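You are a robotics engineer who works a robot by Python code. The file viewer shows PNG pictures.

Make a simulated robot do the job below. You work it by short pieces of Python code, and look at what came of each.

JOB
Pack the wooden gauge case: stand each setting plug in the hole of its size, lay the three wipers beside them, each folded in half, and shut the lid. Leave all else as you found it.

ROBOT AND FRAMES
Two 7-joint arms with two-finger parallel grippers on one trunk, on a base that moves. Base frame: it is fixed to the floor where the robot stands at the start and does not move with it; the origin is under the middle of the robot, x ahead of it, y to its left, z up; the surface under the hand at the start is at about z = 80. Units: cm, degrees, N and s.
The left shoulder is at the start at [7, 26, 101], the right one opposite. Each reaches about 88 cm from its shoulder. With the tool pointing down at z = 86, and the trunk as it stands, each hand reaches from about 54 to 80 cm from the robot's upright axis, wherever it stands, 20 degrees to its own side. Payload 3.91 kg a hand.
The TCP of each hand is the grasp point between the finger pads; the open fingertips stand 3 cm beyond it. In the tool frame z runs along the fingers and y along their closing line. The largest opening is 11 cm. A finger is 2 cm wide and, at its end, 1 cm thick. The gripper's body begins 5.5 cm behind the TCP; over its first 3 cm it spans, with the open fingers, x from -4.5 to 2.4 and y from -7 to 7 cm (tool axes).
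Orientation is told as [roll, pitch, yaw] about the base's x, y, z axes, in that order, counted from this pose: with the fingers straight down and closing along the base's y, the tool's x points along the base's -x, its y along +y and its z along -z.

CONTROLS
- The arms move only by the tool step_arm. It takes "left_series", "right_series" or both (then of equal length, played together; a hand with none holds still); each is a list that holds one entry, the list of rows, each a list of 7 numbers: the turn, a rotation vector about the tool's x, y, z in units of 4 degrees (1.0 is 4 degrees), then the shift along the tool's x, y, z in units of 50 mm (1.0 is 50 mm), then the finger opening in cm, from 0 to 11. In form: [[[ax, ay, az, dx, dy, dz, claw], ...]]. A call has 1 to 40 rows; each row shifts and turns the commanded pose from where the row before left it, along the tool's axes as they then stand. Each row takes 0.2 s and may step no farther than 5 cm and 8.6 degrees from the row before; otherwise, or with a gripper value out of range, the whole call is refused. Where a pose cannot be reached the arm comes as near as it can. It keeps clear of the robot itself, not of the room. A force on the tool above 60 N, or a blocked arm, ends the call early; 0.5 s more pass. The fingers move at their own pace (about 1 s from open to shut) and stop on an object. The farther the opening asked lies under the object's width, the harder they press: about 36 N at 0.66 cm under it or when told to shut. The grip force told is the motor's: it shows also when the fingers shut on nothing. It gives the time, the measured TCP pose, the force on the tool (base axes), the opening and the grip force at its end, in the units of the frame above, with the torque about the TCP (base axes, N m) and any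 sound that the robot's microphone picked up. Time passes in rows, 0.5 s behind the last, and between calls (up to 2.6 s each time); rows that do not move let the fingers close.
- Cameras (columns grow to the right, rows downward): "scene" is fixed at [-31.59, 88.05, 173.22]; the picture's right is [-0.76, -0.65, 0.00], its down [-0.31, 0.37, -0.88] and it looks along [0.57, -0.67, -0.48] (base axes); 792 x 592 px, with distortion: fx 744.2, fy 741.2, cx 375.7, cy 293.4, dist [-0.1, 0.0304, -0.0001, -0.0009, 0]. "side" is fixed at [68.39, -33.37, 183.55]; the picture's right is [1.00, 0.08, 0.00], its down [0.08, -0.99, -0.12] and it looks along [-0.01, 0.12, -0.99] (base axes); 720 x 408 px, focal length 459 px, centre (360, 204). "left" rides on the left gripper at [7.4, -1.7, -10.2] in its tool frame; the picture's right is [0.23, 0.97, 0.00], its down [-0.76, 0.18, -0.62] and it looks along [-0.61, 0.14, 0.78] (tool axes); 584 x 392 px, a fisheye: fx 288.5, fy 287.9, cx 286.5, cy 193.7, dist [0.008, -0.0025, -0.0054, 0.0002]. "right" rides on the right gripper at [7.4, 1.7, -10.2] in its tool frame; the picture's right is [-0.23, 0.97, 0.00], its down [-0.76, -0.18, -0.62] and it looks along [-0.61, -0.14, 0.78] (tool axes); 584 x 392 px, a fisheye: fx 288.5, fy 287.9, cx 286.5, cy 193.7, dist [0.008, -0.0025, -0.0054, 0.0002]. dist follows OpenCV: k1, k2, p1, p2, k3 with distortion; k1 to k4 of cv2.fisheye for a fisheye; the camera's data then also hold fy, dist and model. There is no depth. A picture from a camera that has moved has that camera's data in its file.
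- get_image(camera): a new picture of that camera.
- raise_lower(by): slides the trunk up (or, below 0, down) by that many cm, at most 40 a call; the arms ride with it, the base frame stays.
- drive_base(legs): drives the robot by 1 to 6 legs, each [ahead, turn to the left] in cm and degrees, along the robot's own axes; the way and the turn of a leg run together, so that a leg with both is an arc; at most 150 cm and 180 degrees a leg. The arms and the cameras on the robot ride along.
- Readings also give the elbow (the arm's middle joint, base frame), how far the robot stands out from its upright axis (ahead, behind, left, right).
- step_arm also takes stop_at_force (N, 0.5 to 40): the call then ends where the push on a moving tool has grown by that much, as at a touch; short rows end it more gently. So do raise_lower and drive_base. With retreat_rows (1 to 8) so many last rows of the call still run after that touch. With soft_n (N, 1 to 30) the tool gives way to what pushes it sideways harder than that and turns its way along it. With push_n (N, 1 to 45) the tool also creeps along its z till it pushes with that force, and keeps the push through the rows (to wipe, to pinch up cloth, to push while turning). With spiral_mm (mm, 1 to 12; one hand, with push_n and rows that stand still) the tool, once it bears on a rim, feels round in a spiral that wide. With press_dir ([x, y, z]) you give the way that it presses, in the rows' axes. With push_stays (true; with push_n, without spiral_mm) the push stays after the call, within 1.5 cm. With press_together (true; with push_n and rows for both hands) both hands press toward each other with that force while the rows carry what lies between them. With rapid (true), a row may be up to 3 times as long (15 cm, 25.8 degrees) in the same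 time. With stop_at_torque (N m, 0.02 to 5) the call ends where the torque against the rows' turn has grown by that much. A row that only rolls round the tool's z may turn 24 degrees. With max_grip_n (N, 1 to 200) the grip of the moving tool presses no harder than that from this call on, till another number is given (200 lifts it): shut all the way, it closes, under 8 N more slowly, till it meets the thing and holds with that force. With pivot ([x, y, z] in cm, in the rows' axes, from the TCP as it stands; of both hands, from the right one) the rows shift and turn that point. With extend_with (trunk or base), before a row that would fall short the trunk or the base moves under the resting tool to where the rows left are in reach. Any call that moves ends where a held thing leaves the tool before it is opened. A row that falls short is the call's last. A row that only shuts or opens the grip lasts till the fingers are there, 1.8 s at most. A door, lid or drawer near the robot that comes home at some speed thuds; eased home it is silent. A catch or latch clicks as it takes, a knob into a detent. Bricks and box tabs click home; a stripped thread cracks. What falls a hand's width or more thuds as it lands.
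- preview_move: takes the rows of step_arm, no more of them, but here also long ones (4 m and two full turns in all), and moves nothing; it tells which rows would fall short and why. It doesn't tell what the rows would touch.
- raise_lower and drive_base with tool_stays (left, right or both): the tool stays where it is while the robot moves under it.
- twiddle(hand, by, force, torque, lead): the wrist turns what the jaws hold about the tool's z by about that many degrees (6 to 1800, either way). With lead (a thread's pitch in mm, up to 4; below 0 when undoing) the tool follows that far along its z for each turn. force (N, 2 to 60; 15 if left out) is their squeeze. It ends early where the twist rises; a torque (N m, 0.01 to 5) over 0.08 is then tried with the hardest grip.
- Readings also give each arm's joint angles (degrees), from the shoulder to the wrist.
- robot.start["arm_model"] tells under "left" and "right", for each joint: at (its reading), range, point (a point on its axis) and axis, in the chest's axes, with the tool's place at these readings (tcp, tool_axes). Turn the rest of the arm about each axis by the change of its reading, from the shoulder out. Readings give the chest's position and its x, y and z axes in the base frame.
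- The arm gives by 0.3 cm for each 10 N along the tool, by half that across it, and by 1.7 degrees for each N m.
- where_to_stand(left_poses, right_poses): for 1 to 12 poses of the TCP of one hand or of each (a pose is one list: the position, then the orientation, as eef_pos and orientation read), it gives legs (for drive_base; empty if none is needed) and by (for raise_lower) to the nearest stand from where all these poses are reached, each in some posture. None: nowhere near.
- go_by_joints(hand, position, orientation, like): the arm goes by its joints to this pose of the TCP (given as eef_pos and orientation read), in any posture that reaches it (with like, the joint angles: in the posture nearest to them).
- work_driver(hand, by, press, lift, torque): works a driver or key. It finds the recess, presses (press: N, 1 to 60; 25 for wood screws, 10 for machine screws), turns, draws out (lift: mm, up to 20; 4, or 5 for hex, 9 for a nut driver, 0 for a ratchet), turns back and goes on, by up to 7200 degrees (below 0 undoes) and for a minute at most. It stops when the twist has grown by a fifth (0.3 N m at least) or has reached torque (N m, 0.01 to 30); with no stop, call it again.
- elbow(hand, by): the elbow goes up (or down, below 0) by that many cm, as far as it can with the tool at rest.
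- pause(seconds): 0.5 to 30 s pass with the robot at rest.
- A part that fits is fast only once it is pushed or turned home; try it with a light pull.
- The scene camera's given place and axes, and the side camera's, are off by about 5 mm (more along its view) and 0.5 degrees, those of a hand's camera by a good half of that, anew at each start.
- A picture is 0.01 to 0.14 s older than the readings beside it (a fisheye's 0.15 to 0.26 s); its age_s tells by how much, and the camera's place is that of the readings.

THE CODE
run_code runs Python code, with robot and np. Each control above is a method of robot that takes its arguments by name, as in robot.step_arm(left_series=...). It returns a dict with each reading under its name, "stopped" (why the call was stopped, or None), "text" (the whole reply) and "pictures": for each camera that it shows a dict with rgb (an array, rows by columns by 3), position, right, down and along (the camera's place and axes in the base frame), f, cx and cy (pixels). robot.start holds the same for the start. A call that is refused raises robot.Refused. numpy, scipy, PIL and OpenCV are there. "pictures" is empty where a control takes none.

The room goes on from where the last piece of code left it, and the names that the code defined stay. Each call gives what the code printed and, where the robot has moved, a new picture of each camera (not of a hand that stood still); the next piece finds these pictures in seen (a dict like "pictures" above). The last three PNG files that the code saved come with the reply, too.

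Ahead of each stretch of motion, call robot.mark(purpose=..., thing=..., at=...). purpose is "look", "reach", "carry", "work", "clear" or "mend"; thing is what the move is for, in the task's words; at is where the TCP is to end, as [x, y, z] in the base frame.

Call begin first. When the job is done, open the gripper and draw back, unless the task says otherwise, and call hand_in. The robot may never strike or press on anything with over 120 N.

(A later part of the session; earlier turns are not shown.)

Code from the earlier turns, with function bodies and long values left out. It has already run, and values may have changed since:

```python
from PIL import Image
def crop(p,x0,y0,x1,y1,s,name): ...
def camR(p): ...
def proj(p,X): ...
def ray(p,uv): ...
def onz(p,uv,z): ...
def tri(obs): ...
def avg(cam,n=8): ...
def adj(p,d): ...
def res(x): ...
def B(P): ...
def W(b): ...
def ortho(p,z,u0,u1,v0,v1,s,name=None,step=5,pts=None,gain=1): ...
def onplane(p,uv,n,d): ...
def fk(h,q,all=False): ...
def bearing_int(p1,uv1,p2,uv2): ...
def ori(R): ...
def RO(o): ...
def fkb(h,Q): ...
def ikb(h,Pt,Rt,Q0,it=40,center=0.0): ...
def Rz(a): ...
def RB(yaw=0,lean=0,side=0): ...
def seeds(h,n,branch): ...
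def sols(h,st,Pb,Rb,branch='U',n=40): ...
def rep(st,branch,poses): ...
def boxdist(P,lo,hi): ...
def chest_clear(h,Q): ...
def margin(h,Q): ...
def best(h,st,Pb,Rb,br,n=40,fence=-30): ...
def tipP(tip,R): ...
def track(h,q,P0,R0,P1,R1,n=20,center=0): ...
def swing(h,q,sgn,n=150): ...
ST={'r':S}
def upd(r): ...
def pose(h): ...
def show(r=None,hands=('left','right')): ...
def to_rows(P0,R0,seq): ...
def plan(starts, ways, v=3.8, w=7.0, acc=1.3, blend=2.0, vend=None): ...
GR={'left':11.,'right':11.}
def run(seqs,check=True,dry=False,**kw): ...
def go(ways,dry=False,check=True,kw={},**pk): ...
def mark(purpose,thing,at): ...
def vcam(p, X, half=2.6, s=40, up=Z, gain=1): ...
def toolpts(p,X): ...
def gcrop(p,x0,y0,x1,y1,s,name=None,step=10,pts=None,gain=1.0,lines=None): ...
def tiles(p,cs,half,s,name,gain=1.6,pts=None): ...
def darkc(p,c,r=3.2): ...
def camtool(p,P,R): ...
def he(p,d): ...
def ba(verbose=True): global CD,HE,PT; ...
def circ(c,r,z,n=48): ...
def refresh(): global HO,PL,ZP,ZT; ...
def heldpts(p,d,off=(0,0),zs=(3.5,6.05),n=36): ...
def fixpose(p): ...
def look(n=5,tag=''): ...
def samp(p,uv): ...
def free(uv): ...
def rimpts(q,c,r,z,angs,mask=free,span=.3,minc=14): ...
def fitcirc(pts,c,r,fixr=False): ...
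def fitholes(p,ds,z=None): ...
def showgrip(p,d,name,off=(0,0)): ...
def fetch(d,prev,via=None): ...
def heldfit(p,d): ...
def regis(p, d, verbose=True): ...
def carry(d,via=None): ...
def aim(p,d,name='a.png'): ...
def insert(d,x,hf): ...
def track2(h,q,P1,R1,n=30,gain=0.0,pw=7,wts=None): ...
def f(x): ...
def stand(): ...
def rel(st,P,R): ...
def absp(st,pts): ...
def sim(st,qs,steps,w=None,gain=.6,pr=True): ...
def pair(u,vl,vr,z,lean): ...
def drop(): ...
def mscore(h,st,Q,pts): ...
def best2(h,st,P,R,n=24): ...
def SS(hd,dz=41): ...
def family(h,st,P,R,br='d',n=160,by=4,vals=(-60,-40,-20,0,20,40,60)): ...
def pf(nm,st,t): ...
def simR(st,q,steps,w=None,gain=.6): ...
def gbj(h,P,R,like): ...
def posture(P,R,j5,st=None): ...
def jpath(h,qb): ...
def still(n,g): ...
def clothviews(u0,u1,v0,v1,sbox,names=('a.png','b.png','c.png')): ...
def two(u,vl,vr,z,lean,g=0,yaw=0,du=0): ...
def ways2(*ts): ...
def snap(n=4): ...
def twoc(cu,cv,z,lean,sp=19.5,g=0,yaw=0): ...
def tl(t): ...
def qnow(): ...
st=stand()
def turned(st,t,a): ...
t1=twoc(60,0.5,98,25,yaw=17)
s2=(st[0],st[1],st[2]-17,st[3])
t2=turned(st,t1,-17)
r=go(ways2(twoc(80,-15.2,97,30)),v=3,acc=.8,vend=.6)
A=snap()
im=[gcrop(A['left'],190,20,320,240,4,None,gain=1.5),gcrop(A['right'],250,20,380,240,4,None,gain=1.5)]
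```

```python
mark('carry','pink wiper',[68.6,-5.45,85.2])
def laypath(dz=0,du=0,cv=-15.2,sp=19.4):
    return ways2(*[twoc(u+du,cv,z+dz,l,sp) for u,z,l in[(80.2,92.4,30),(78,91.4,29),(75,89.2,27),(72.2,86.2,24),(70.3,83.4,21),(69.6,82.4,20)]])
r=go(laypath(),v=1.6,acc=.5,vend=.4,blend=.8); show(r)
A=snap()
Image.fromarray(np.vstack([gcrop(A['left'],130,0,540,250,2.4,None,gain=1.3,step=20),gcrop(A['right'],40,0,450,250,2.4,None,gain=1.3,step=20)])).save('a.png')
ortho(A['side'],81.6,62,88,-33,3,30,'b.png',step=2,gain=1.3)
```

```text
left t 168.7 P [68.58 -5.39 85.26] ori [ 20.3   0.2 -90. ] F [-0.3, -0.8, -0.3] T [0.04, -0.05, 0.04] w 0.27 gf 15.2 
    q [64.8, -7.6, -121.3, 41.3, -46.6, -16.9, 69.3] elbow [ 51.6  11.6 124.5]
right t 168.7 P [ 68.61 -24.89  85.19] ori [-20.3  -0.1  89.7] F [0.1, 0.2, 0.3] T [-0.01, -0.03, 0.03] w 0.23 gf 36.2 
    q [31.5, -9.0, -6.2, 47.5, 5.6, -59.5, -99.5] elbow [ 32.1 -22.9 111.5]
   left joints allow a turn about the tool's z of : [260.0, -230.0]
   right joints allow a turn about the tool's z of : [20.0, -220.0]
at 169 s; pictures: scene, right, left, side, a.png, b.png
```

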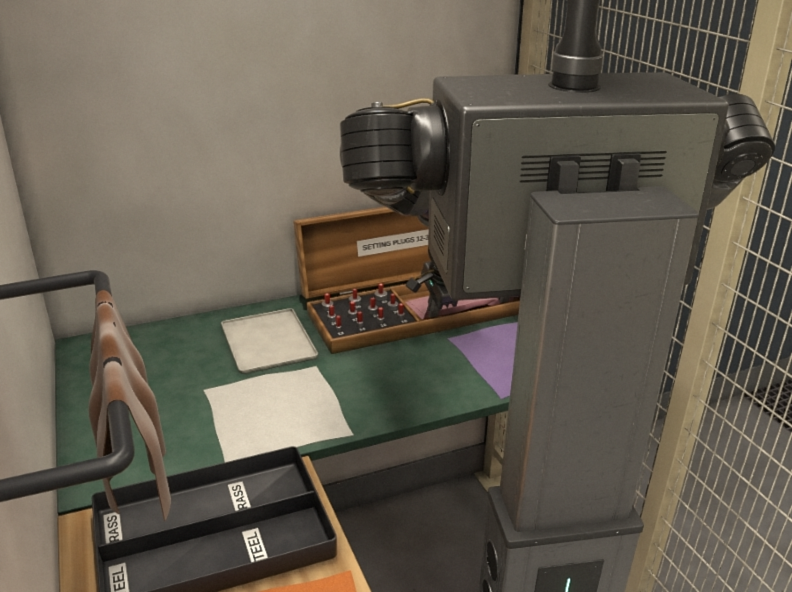

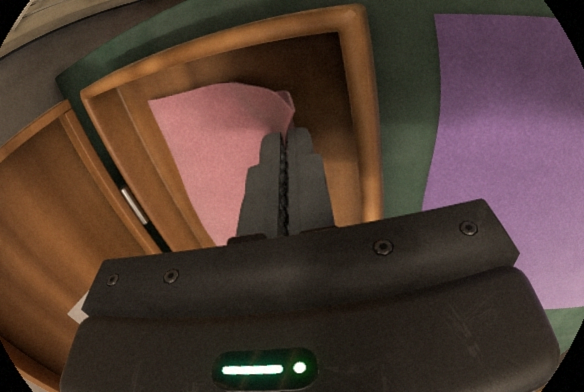

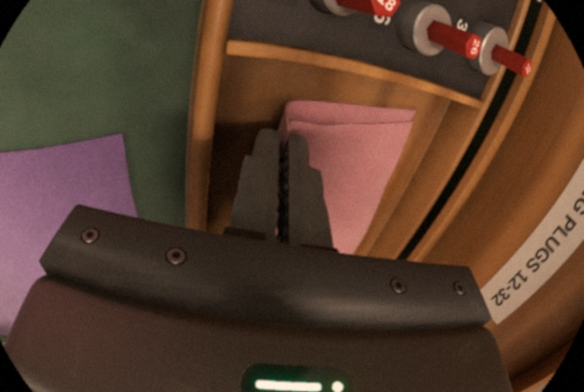

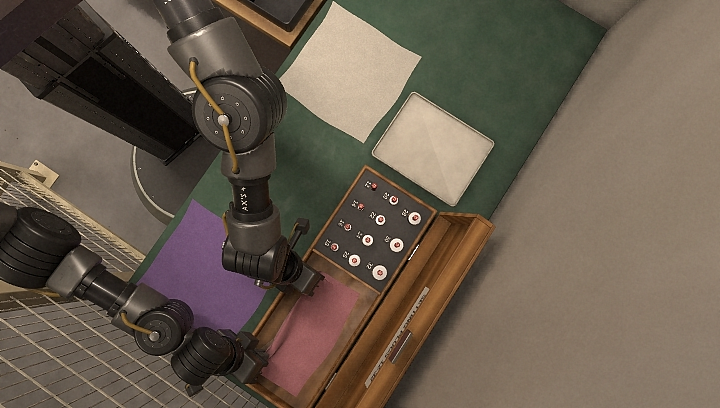

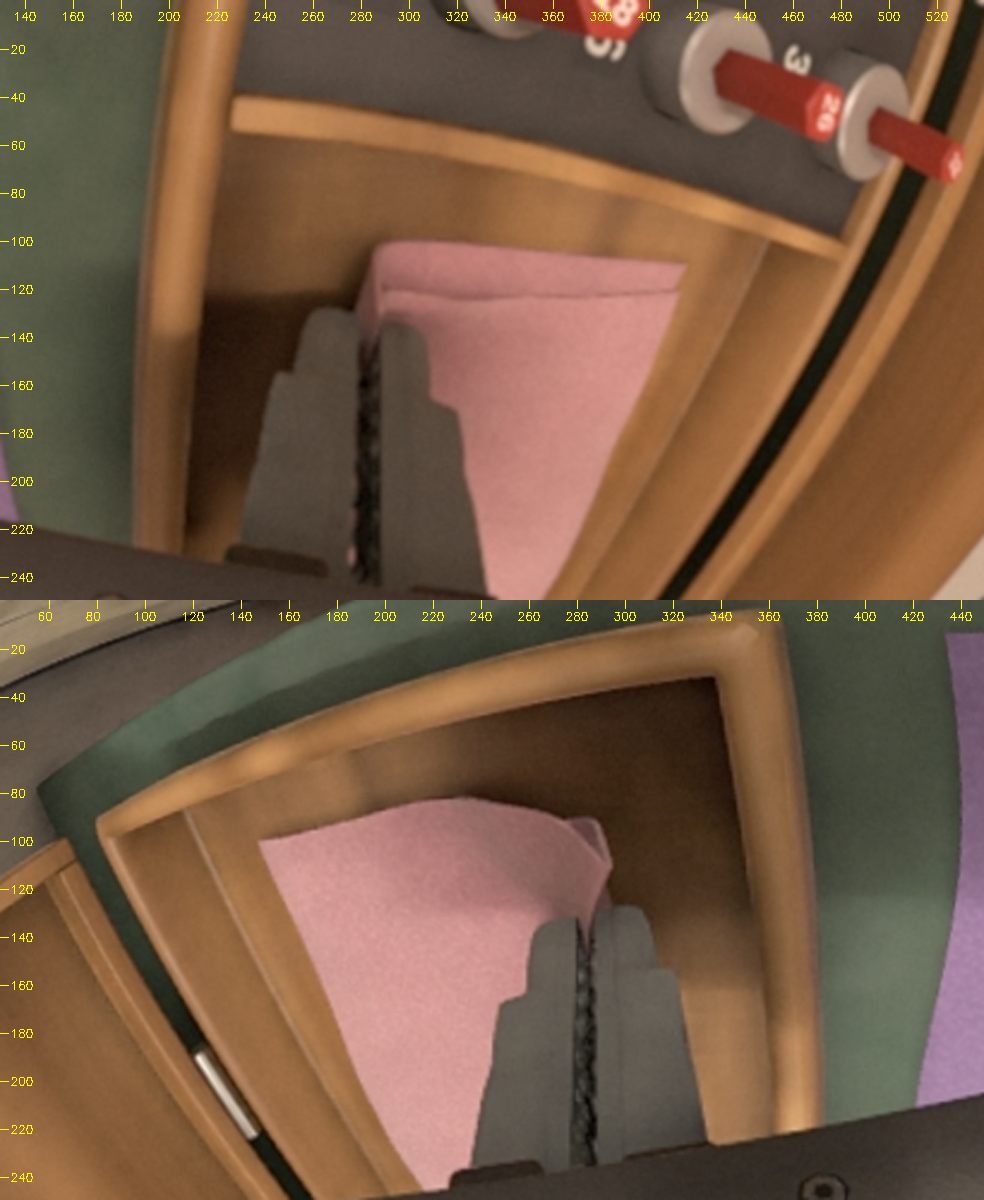

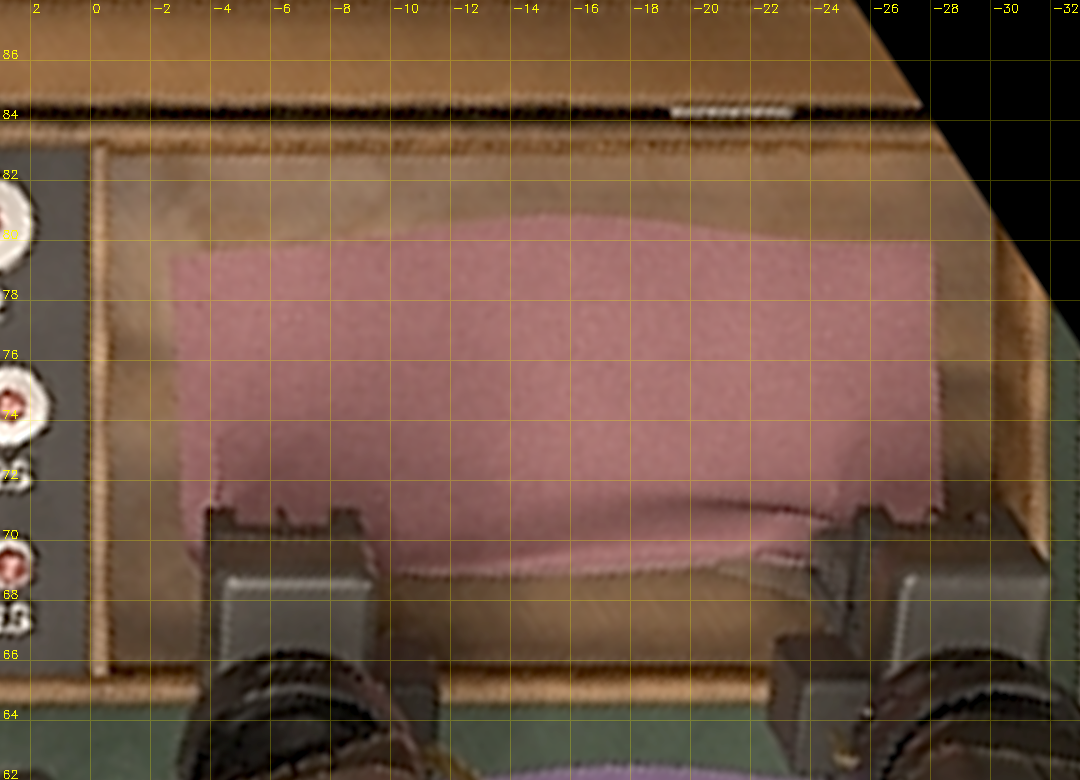

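```python
mark('clear','pink wiper',[65,-5.5,91.5])
def release(dz=0,du=0,sp=19.4,cv=-15.2):
    cur={h:pose(h) for h in('left','right')}
    r=run({h:[(*cur[h],2.0)] for h in cur},check=False)
    r=go(ways2(twoc(68.3+du,cv,86.3+dz,20,sp,g=2.2),twoc(66+du,cv,89+dz,16,sp,g=3.5)),v=2,acc=.6,blend=1); show(r); return r
r=release()
def compviews():
    A=snap()
    Image.fromarray(np.vstack([gcrop(A['left'],130,0,540,250,2.4,None,gain=1.3,step=20),gcrop(A['right'],40,0,450,250,2.4,None,gain=1.3,step=20)])).save('a.png')
    ortho(A['side'],81.8,62,88,-33,3,30,'b.png',step=2,gain=1.3); return A
A=compviews()
```

```text
left t 171.3 P [65.13 -5.5  91.85] ori [ 16.3  -0.1 -90. ] F [-0.1, -0.3, -0.1] T [0.05, -0.02, 0.02] w 3.34 gf 0.2 
    q [73.6, -1.7, -116.4, 64.1, -57.4, -20.2, 81.6] elbow [ 55.4  14.6 129.7]
right t 171.3 P [ 65.13 -24.95  91.88] ori [-16.   0.  90.] F [-0.2, -0.3, -0.3] T [0.03, -0.05, 0.01] w 3.61 gf 0.1 
    q [25.7, -6.9, -10.8, 71.0, 7.9, -81.5, -99.1] elbow [ 28.8 -23.4 109.2]
   left joints allow a turn about the tool's z of : [270.0, -250.0]
   right joints allow a turn about the tool's z of : [40.0, -230.0]
at 171 s; pictures: scene, right, left, side, a.png, b.png
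```

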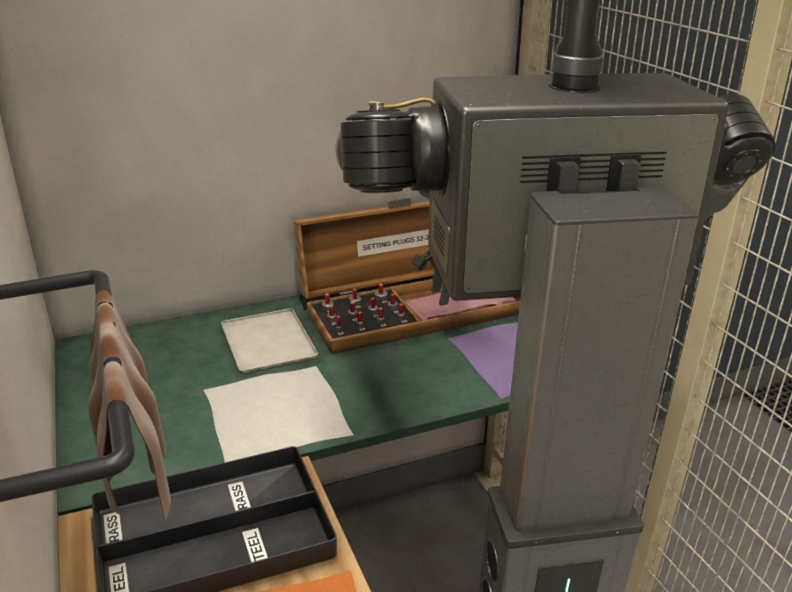

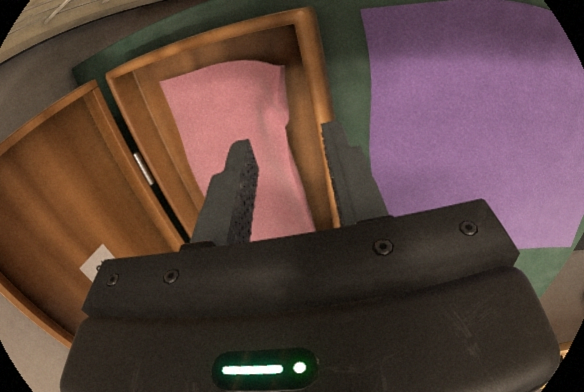

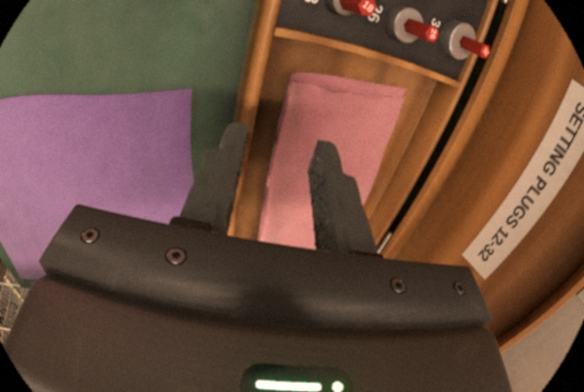

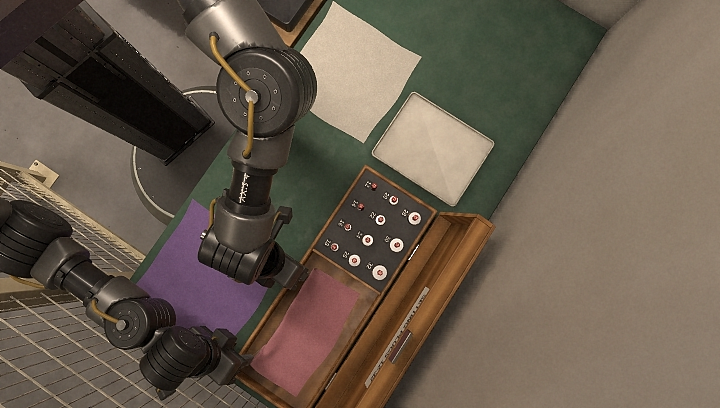

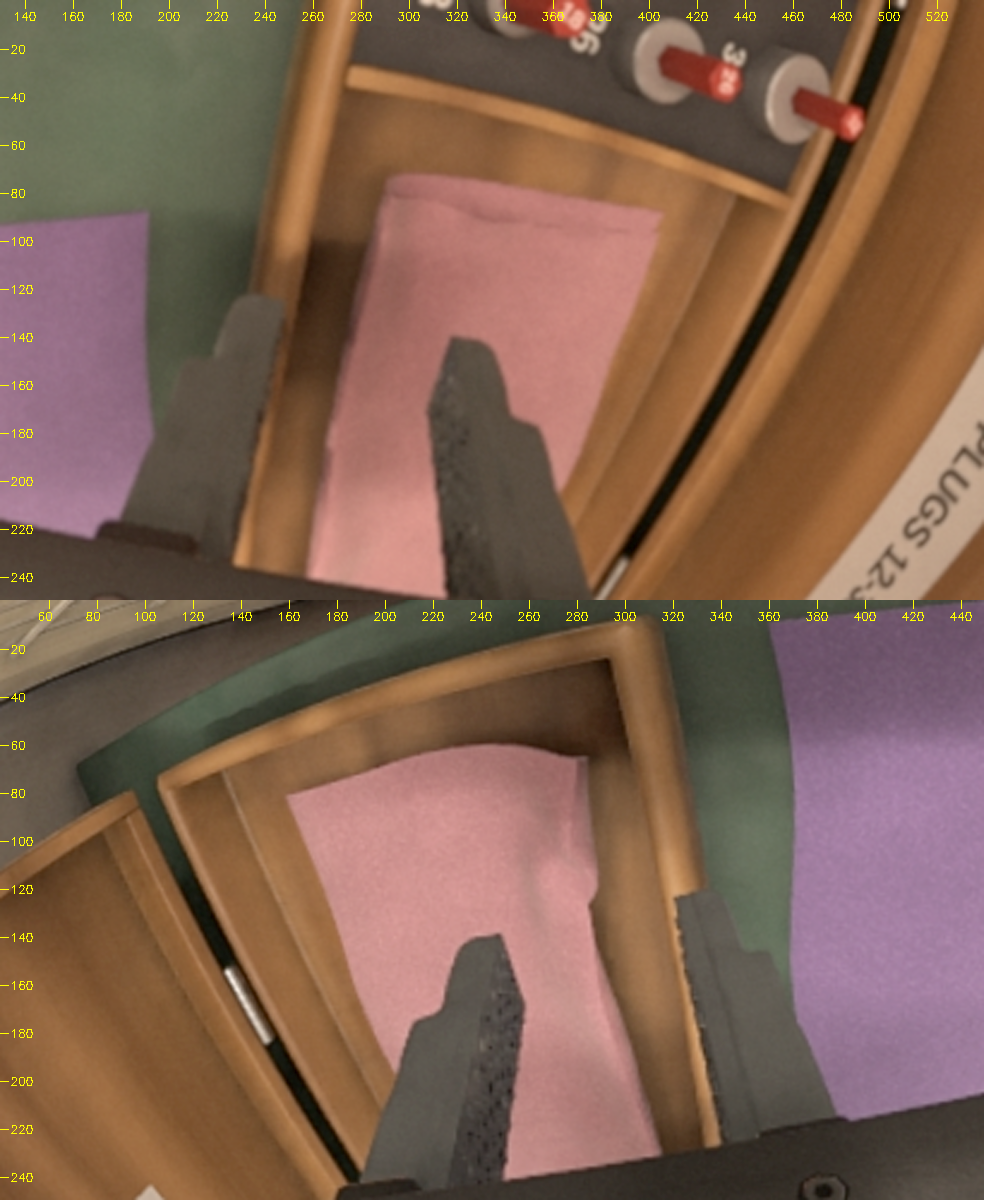

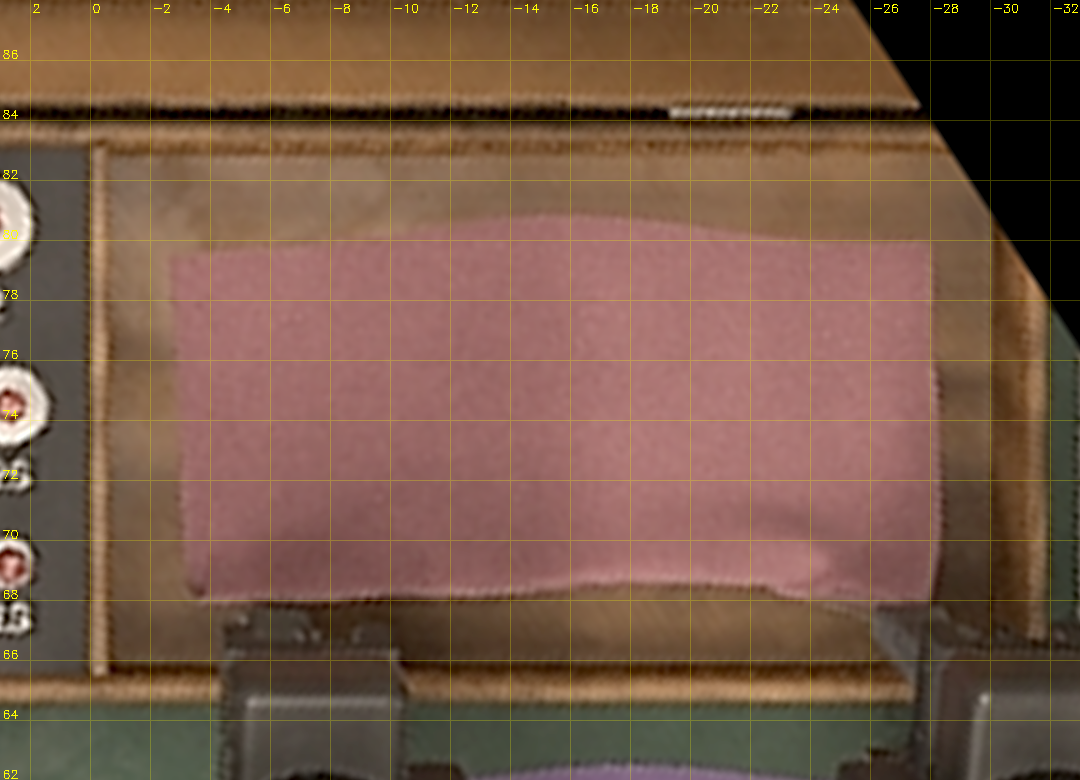

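```python
OP=5.3
def pk(pl,pr,z,g):
    a=-np.degrees(np.arctan2(pl[0]-pr[0],pl[1]-pr[1]))
    return {'left':(np.array([*pl,z]),RB(-90+a),g),'right':(np.array([*pr,z]),RB(90+a),g)}
pl,pr=(49.15,-8.7),(49.5,-27.9)
t1=twoc(58,-17,89,8,19.3,g=OP); t2=pk(pl,pr,87,OP); t3=pk(pl,pr,83.5,OP)
sim(stand(),qnow(),[('a',tl(t1)),('b',tl(t2)),('c',tl(t3))])
mark('reach','purple wiper',[*pl,83.15])
r=go(ways2(t1,t2,t3),v=3,vend=.5,blend=1.5); show(r); print(r['stands out'])
```

```text
a        | l e0.0 [72, -3, -112, 71, -64, -18, 89] el[55, 14, 129] ch7.3 | r e0.0 [18, -3, -11, 84, 8, -95, -100] el[24, -25, 107] ch6.4
b        | l e0.0 [64, -6, -112, 69, -63, -18, 91] el[52, 12, 124] ch6.5 | r e0.0 [10, -1, -10, 88, 7, -98, -102] el[19, -25, 105] ch7.0
c        | l e0.0 [60, -8, -114, 62, -59, -17, 86] el[50, 11, 122] ch6.1 | r e0.0 [10, -1, -9, 81, 7, -91, -102] el[19, -25, 105] ch6.8
left t 174.0 P [49.14 -8.65 83.53] ori [ -0.1  -0.2 -89.1] F [0.0, -0.4, -0.5] T [0.06, -0.01, -0.01] w 5.28 gf 0.1 
    q [61.1, -8.3, -115.9, 62.2, -58.1, -15.9, 87.1] elbow [ 50.3  11.3 122.6]
right t 174.0 P [ 49.48 -27.86  83.49] ori [-0.1  0.  90.9] F [0.2, -0.5, 0.3] T [0.05, 0.02, 0.01] w 5.32 gf 0.0 
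    q [9.6, -1.4, -8.8, 81.5, 4.7, -91.1, -100.3] elbow [ 18.6 -24.6 104.9]
   left joints allow a turn about the tool's z of : [280.0, -150.0]
   right joints allow a turn about the tool's z of : [130.0, -230.0]
[53.0, 28.0, 32.0, 32.0]
at 174 s; pictures: scene, right, left, side
```

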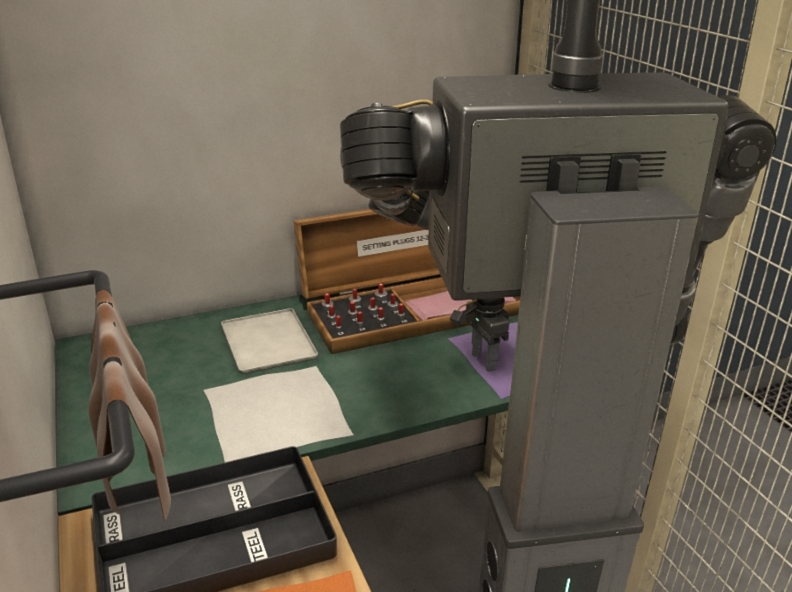

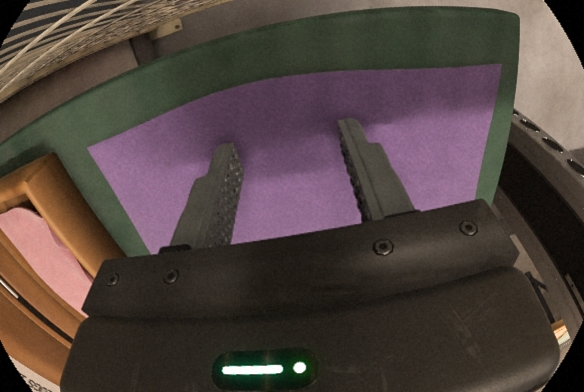

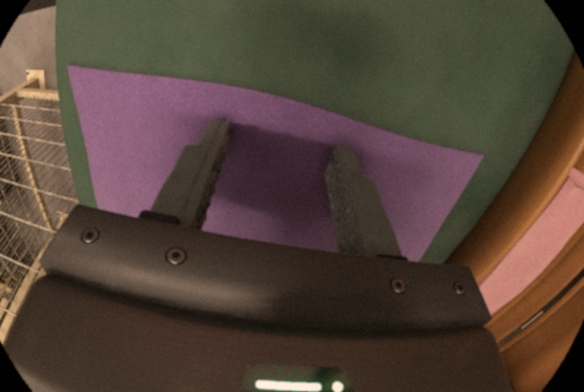

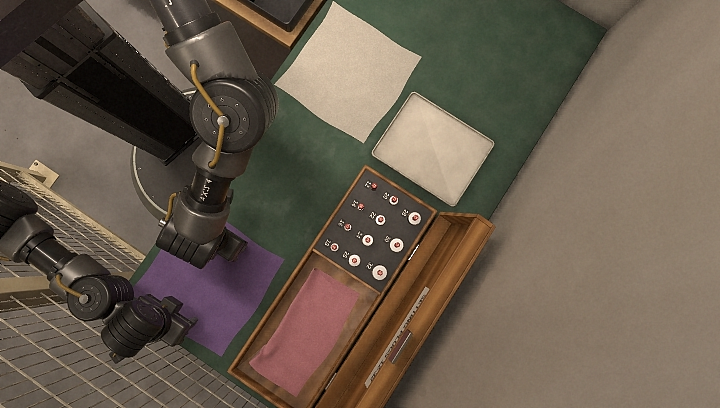

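```python
def pinch(thing):
    mark('work',thing,[*pose('left')[0][:2],83.15])
    r=upd(robot.step_arm(left_series=still(7,OP),right_series=still(7,OP),push_n=9)); show(r)
    assert min(ST['r']['left_contact_force'][2],ST['r']['right_contact_force'][2])>6
    r=upd(robot.step_arm(left_series=still(1,0),right_series=still(1,0),push_n=9)); show(r); GR.update(left=0,right=0)
pinch('purple wiper')
A7=clothviews(33,65,-35,-2,(420,300,585,420))
```

```text
left t 175.7 P [49.15 -8.64 83.15] ori [  0.1  -0.1 -89.1] F [0.7, 0.2, 10.9] T [0.12, -0.02, 0.01] w 5.28 gf 0.1 
    q [60.6, -8.6, -116.1, 60.9, -57.7, -15.7, 86.2] elbow [ 50.1  11.1 122.3]
right t 175.7 P [ 49.47 -27.88  83.14] ori [-0.1  0.2 90.9] F [-0.7, -1.2, 6.8] T [0.15, 0.1, 0.02] w 5.32 gf 0.1 
    q [9.9, -1.4, -8.8, 80.4, 4.5, -90.4, -100.1] elbow [ 18.7 -24.6 105. ]
   left_mean force : [0.78, -0.54, 6.71]
   right_mean force : [-0.74, -0.77, 6.79]
   left joints allow a turn about the tool's z of : [280.0, -160.0]
   right joints allow a turn about the tool's z of : [130.0, -230.0]
left t 177.7 P [49.09 -8.69 83.15] ori [  0.2  -0.1 -89.1] F [-0.7, -1.6, 8.8] T [0.1, -0.07, 0.02] w 0.23 gf 33.9 
    q [60.4, -8.7, -115.9, 60.8, -57.8, -15.9, 86.2] elbow [ 50.1  11.1 122.3]
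right t 177.7 P [ 49.49 -27.84  83.14] ori [-0.3  0.2 90.9] F [-0.3, 0.0, 8.7] T [0.02, 0.0, 0.03] w 0.23 gf 27.4 
    q [9.8, -1.4, -8.8, 80.4, 4.4, -90.2, -100.0] elbow [ 18.7 -24.6 105. ]
   left joints allow a turn about the tool's z of : [280.0, -160.0]
   right joints allow a turn about the tool's z of : [130.0, -230.0]
at 178 s; pictures: scene, right, left, side, a.png, b.png, c.png
```

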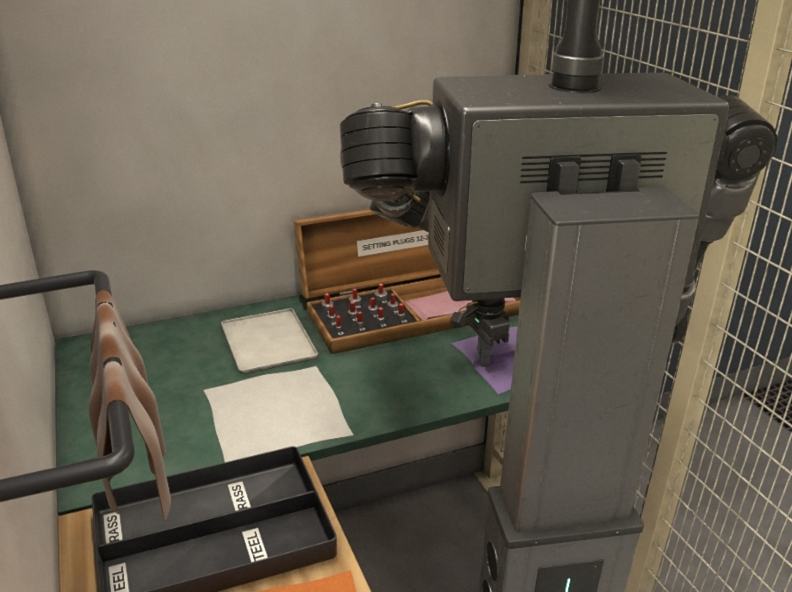

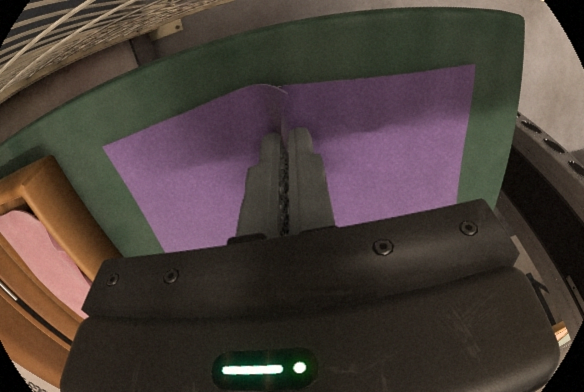

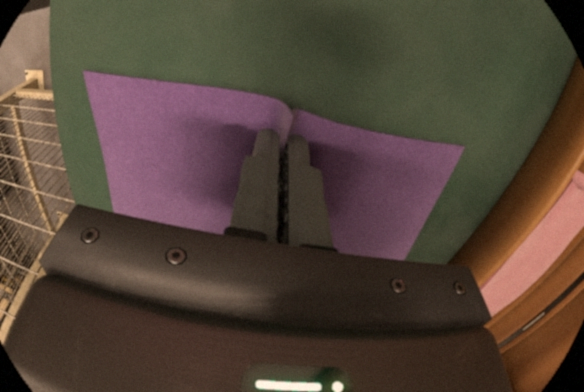

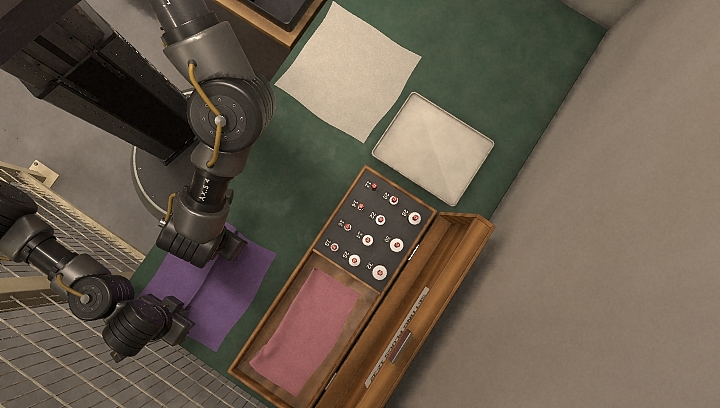

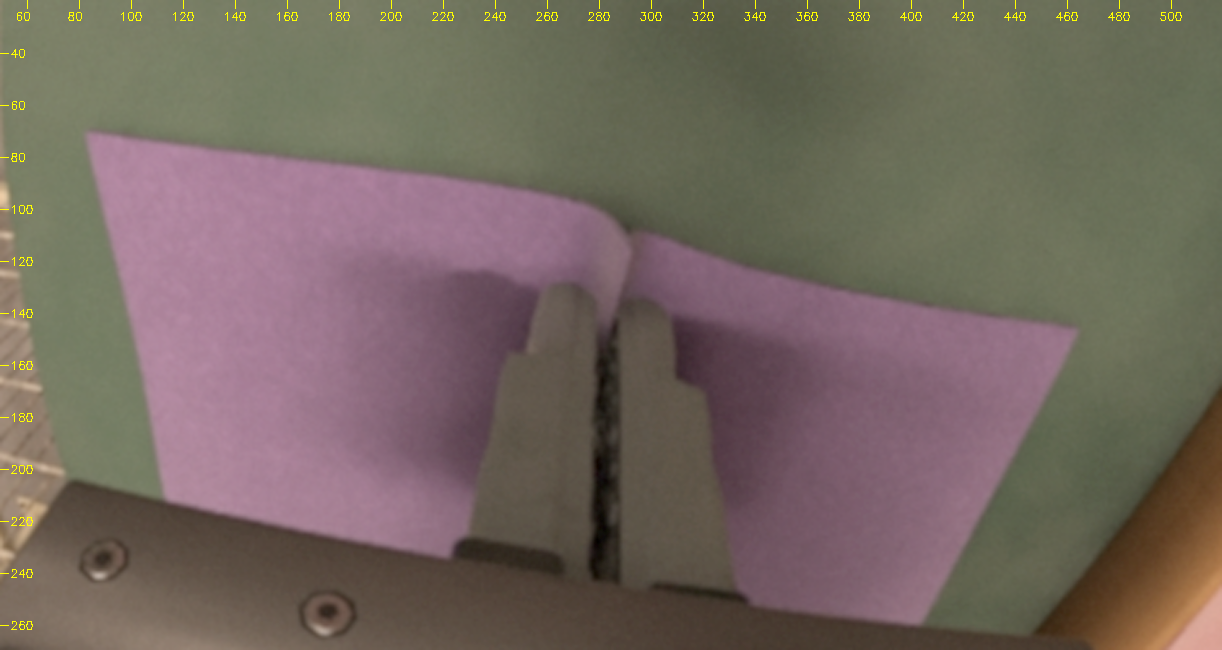

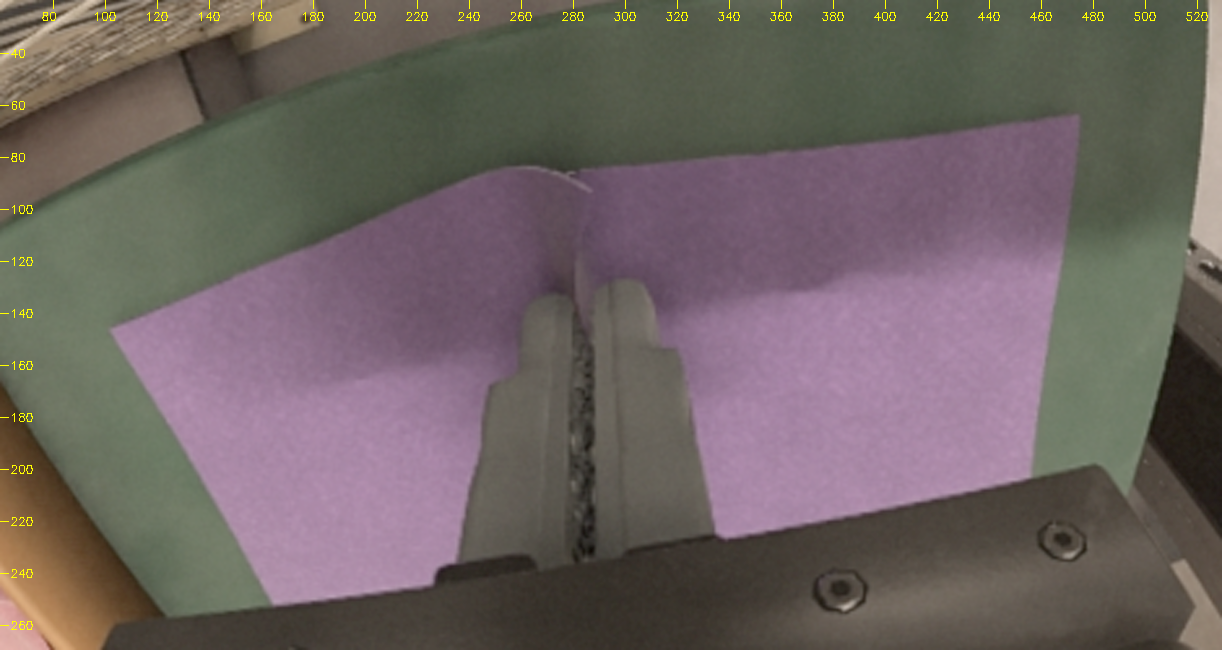

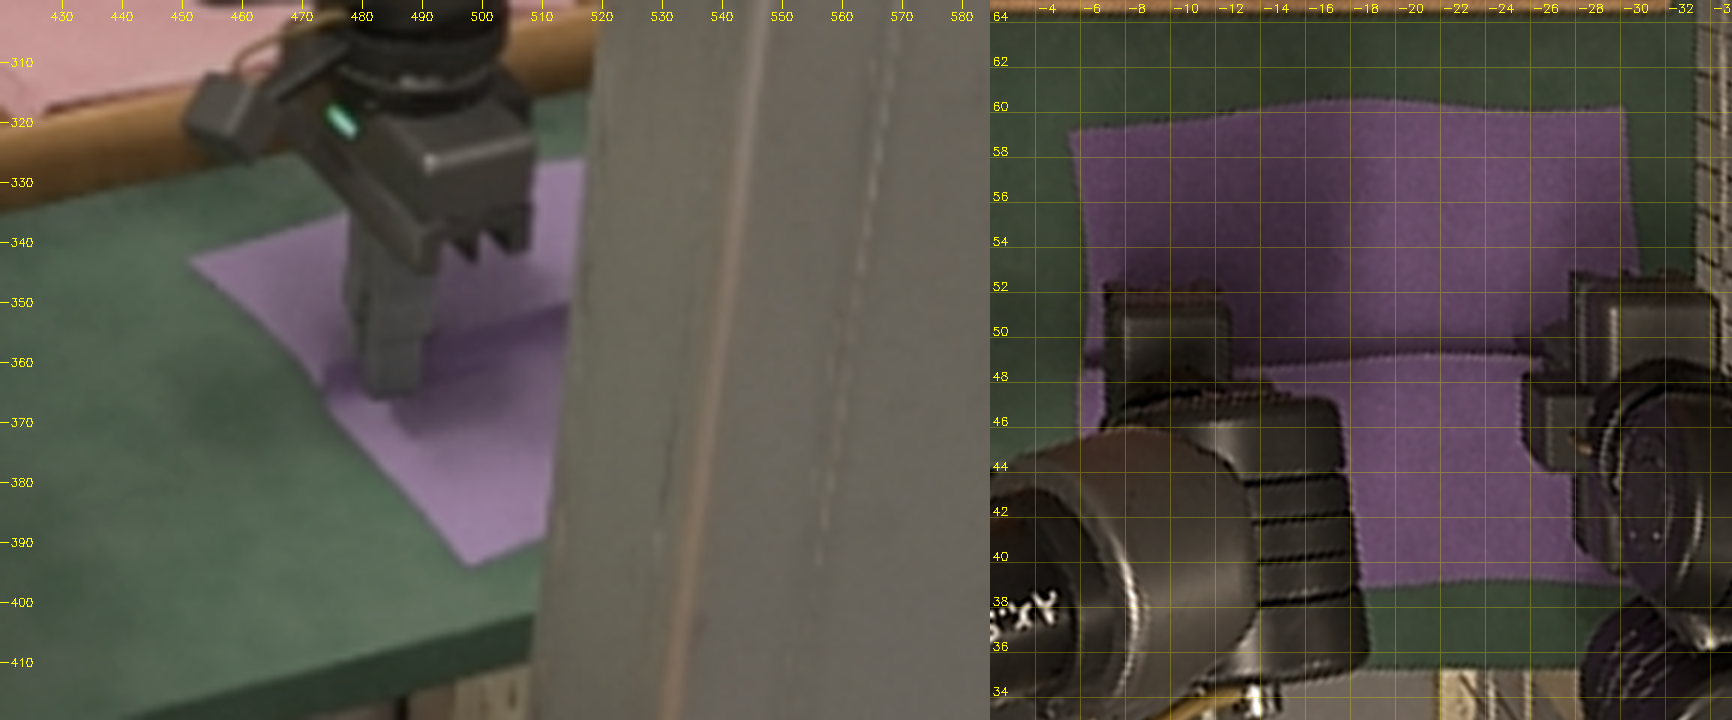

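```python
SP=19.1
ts=[twoc(49.3,-18.25,87,2,SP,yaw=.8),twoc(54,-17,96.8,20,SP),twoc(62,-15.4,97.6,25,SP),twoc(80,-15.4,97,30,SP)]
sim(stand(),qnow(),[('w',tl(t)) for t in ts])
mark('carry','purple wiper',[78.5,-5.85,99.6])
r=go(ways2(*ts),v=2.6,acc=.6,vend=.5,blend=2); show(r)
def hangviews():
    A=snap()
    im=[gcrop(A['left'],190,20,320,240,4,None,gain=1.5),gcrop(A['right'],250,20,380,240,4,None,gain=1.5)]
    Image.fromarray(np.hstack(im)).save('a.png')
    ortho(A['side'],86.5,64,92,-33,3,30,'b.png',step=2,gain=1.4); return A
A=hangviews()
```

```text
w        | l e0.0 [67, -6, -111, 75, -67, -20, 96] el[53, 12, 126] ch6.7 | r e0.0 [9, -1, -9, 94, 5, -101, -100] el[18, -25, 105] ch7.0
w        | l e0.0 [78, -6, -111, 93, -80, -31, 116] el[55, 12, 133] ch7.0 | r e0.0 [9, -2, -10, 110, 5, -100, -99] el[18, -24, 105] ch6.7
w        | l e0.0 [81, -1, -113, 87, -73, -32, 105] el[56, 14, 135] ch7.7 | r e0.0 [18, -4, -12, 98, 6, -91, -96] el[24, -24, 107] ch6.1
w        | l e0.0 [80, -4, -118, 47, -52, -18, 69] el[56, 13, 134] ch7.3 | r e0.0 [44, -10, -6, 49, 3, -64, -96] el[38, -24, 117] ch6.0
left t 182.3 P [78.67 -5.85 99.09] ori [ 29.5  -0.1 -90.1] F [-0.1, -0.5, -0.1] T [0.05, 0.02, 0.04] w 0.23 gf 33.1 
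    q [79.5, -5.0, -119.9, 46.0, -51.4, -16.3, 69.8] elbow [ 55.5  12.4 133.4]
right t 182.3 P [ 78.59 -24.97  99.06] ori [-29.7  -0.2  90.1] F [-0.1, 0.0, 0.0] T [0.02, 0.0, 0.01] w 0.23 gf 27.4 
    q [44.1, -10.2, -6.1, 47.9, 2.9, -63.2, -96.0] elbow [ 38.2 -23.5 117.2]
   left joints allow a turn about the tool's z of : [260.0, -260.0]
   right joints allow a turn about the tool's z of : [50.0, -230.0]
at 183 s; pictures: scene, right, left, side, a.png, b.png
```

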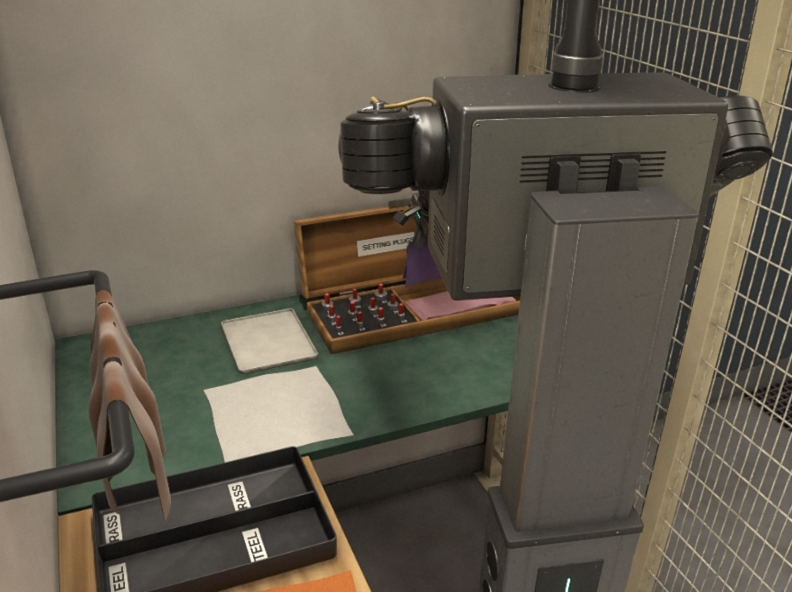

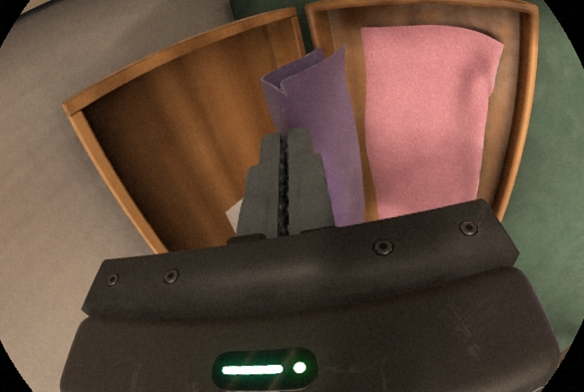

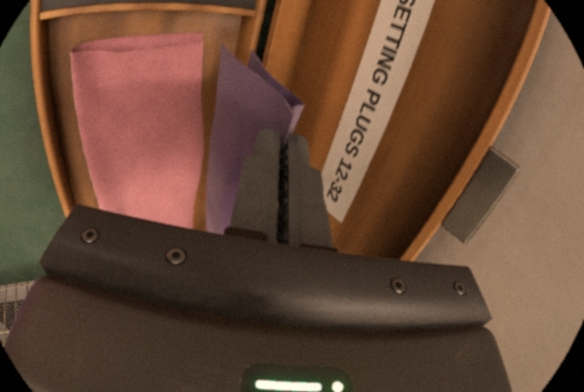

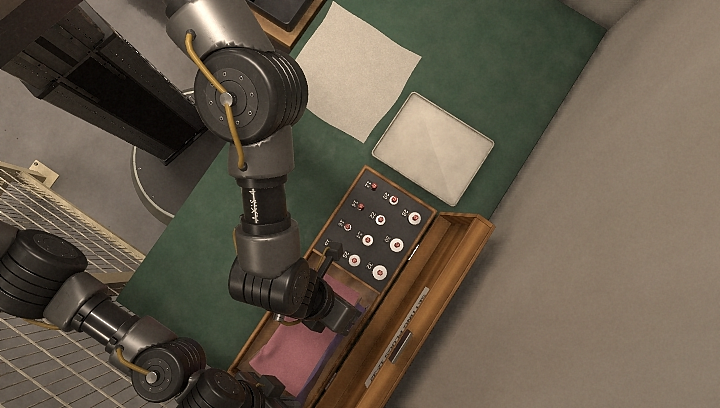

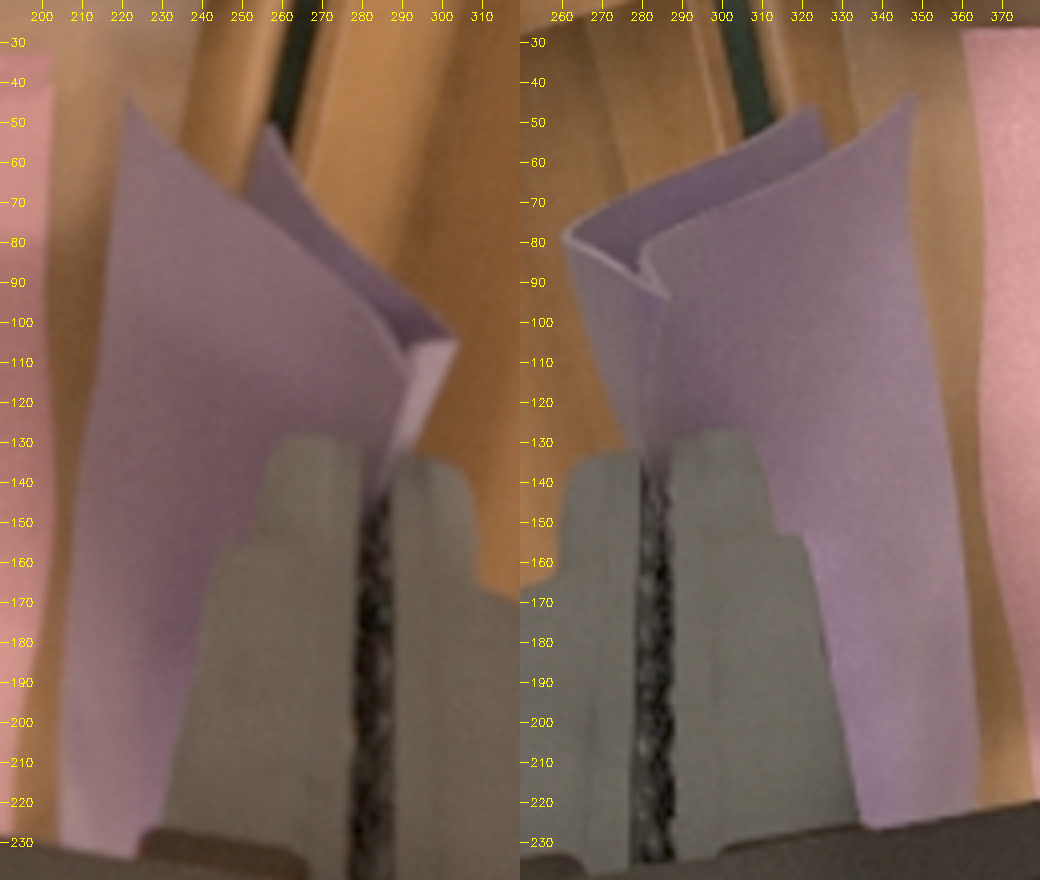

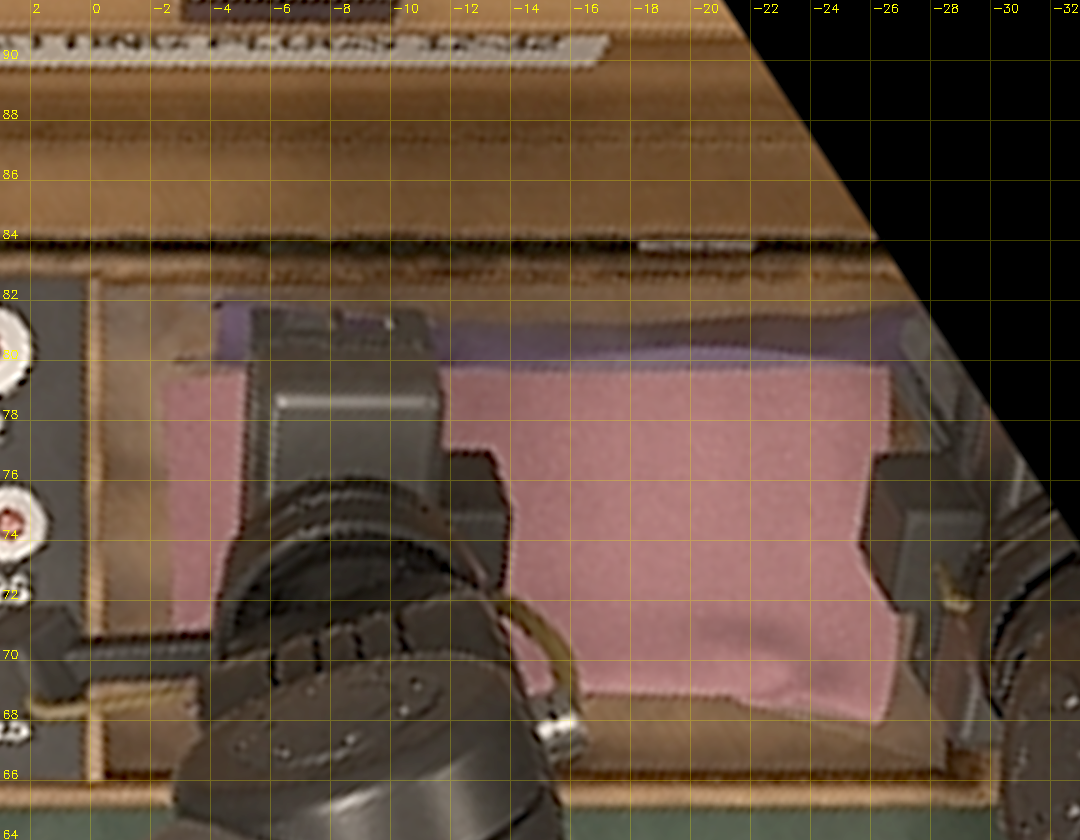

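```python
mark('carry','purple wiper',[69,-5.85,86])
def lay2(pts,cv=-15.4,sp=19.1): return ways2(*[twoc(u,cv,z,l,sp) for u,z,l in pts])
r=go(lay2([(79.9,92.3,30),(77.9,91.3,29),(75,89.2,27),(72.3,86.4,24),(70.6,84,21),(70.0,83.2,20)]),v=1.6,acc=.5,vend=.4,blend=.8); show(r)
A=compviews()
```

```text
left t 186.2 P [68.97 -5.87 85.94] ori [ 20.3   0.3 -90. ] F [-0.2, -0.6, 0.0] T [0.06, -0.05, 0.04] w 0.23 gf 33.9 
    q [65.8, -8.2, -121.8, 40.8, -47.2, -15.7, 69.9] elbow [ 51.8  11.1 125. ]
right t 186.2 P [ 68.99 -24.96  86.01] ori [-20.   -0.2  90.1] F [0.0, -0.2, 0.2] T [0.04, -0.01, 0.01] w 0.23 gf 27.8 
    q [32.1, -8.2, -7.6, 48.4, 3.1, -61.3, -96.4] elbow [ 32.4 -23.5 111.6]
   left joints allow a turn about the tool's z of : [260.0, -230.0]
   right joints allow a turn about the tool's z of : [30.0, -220.0]
at 186 s; pictures: scene, right, left, side, a.png, b.png
```

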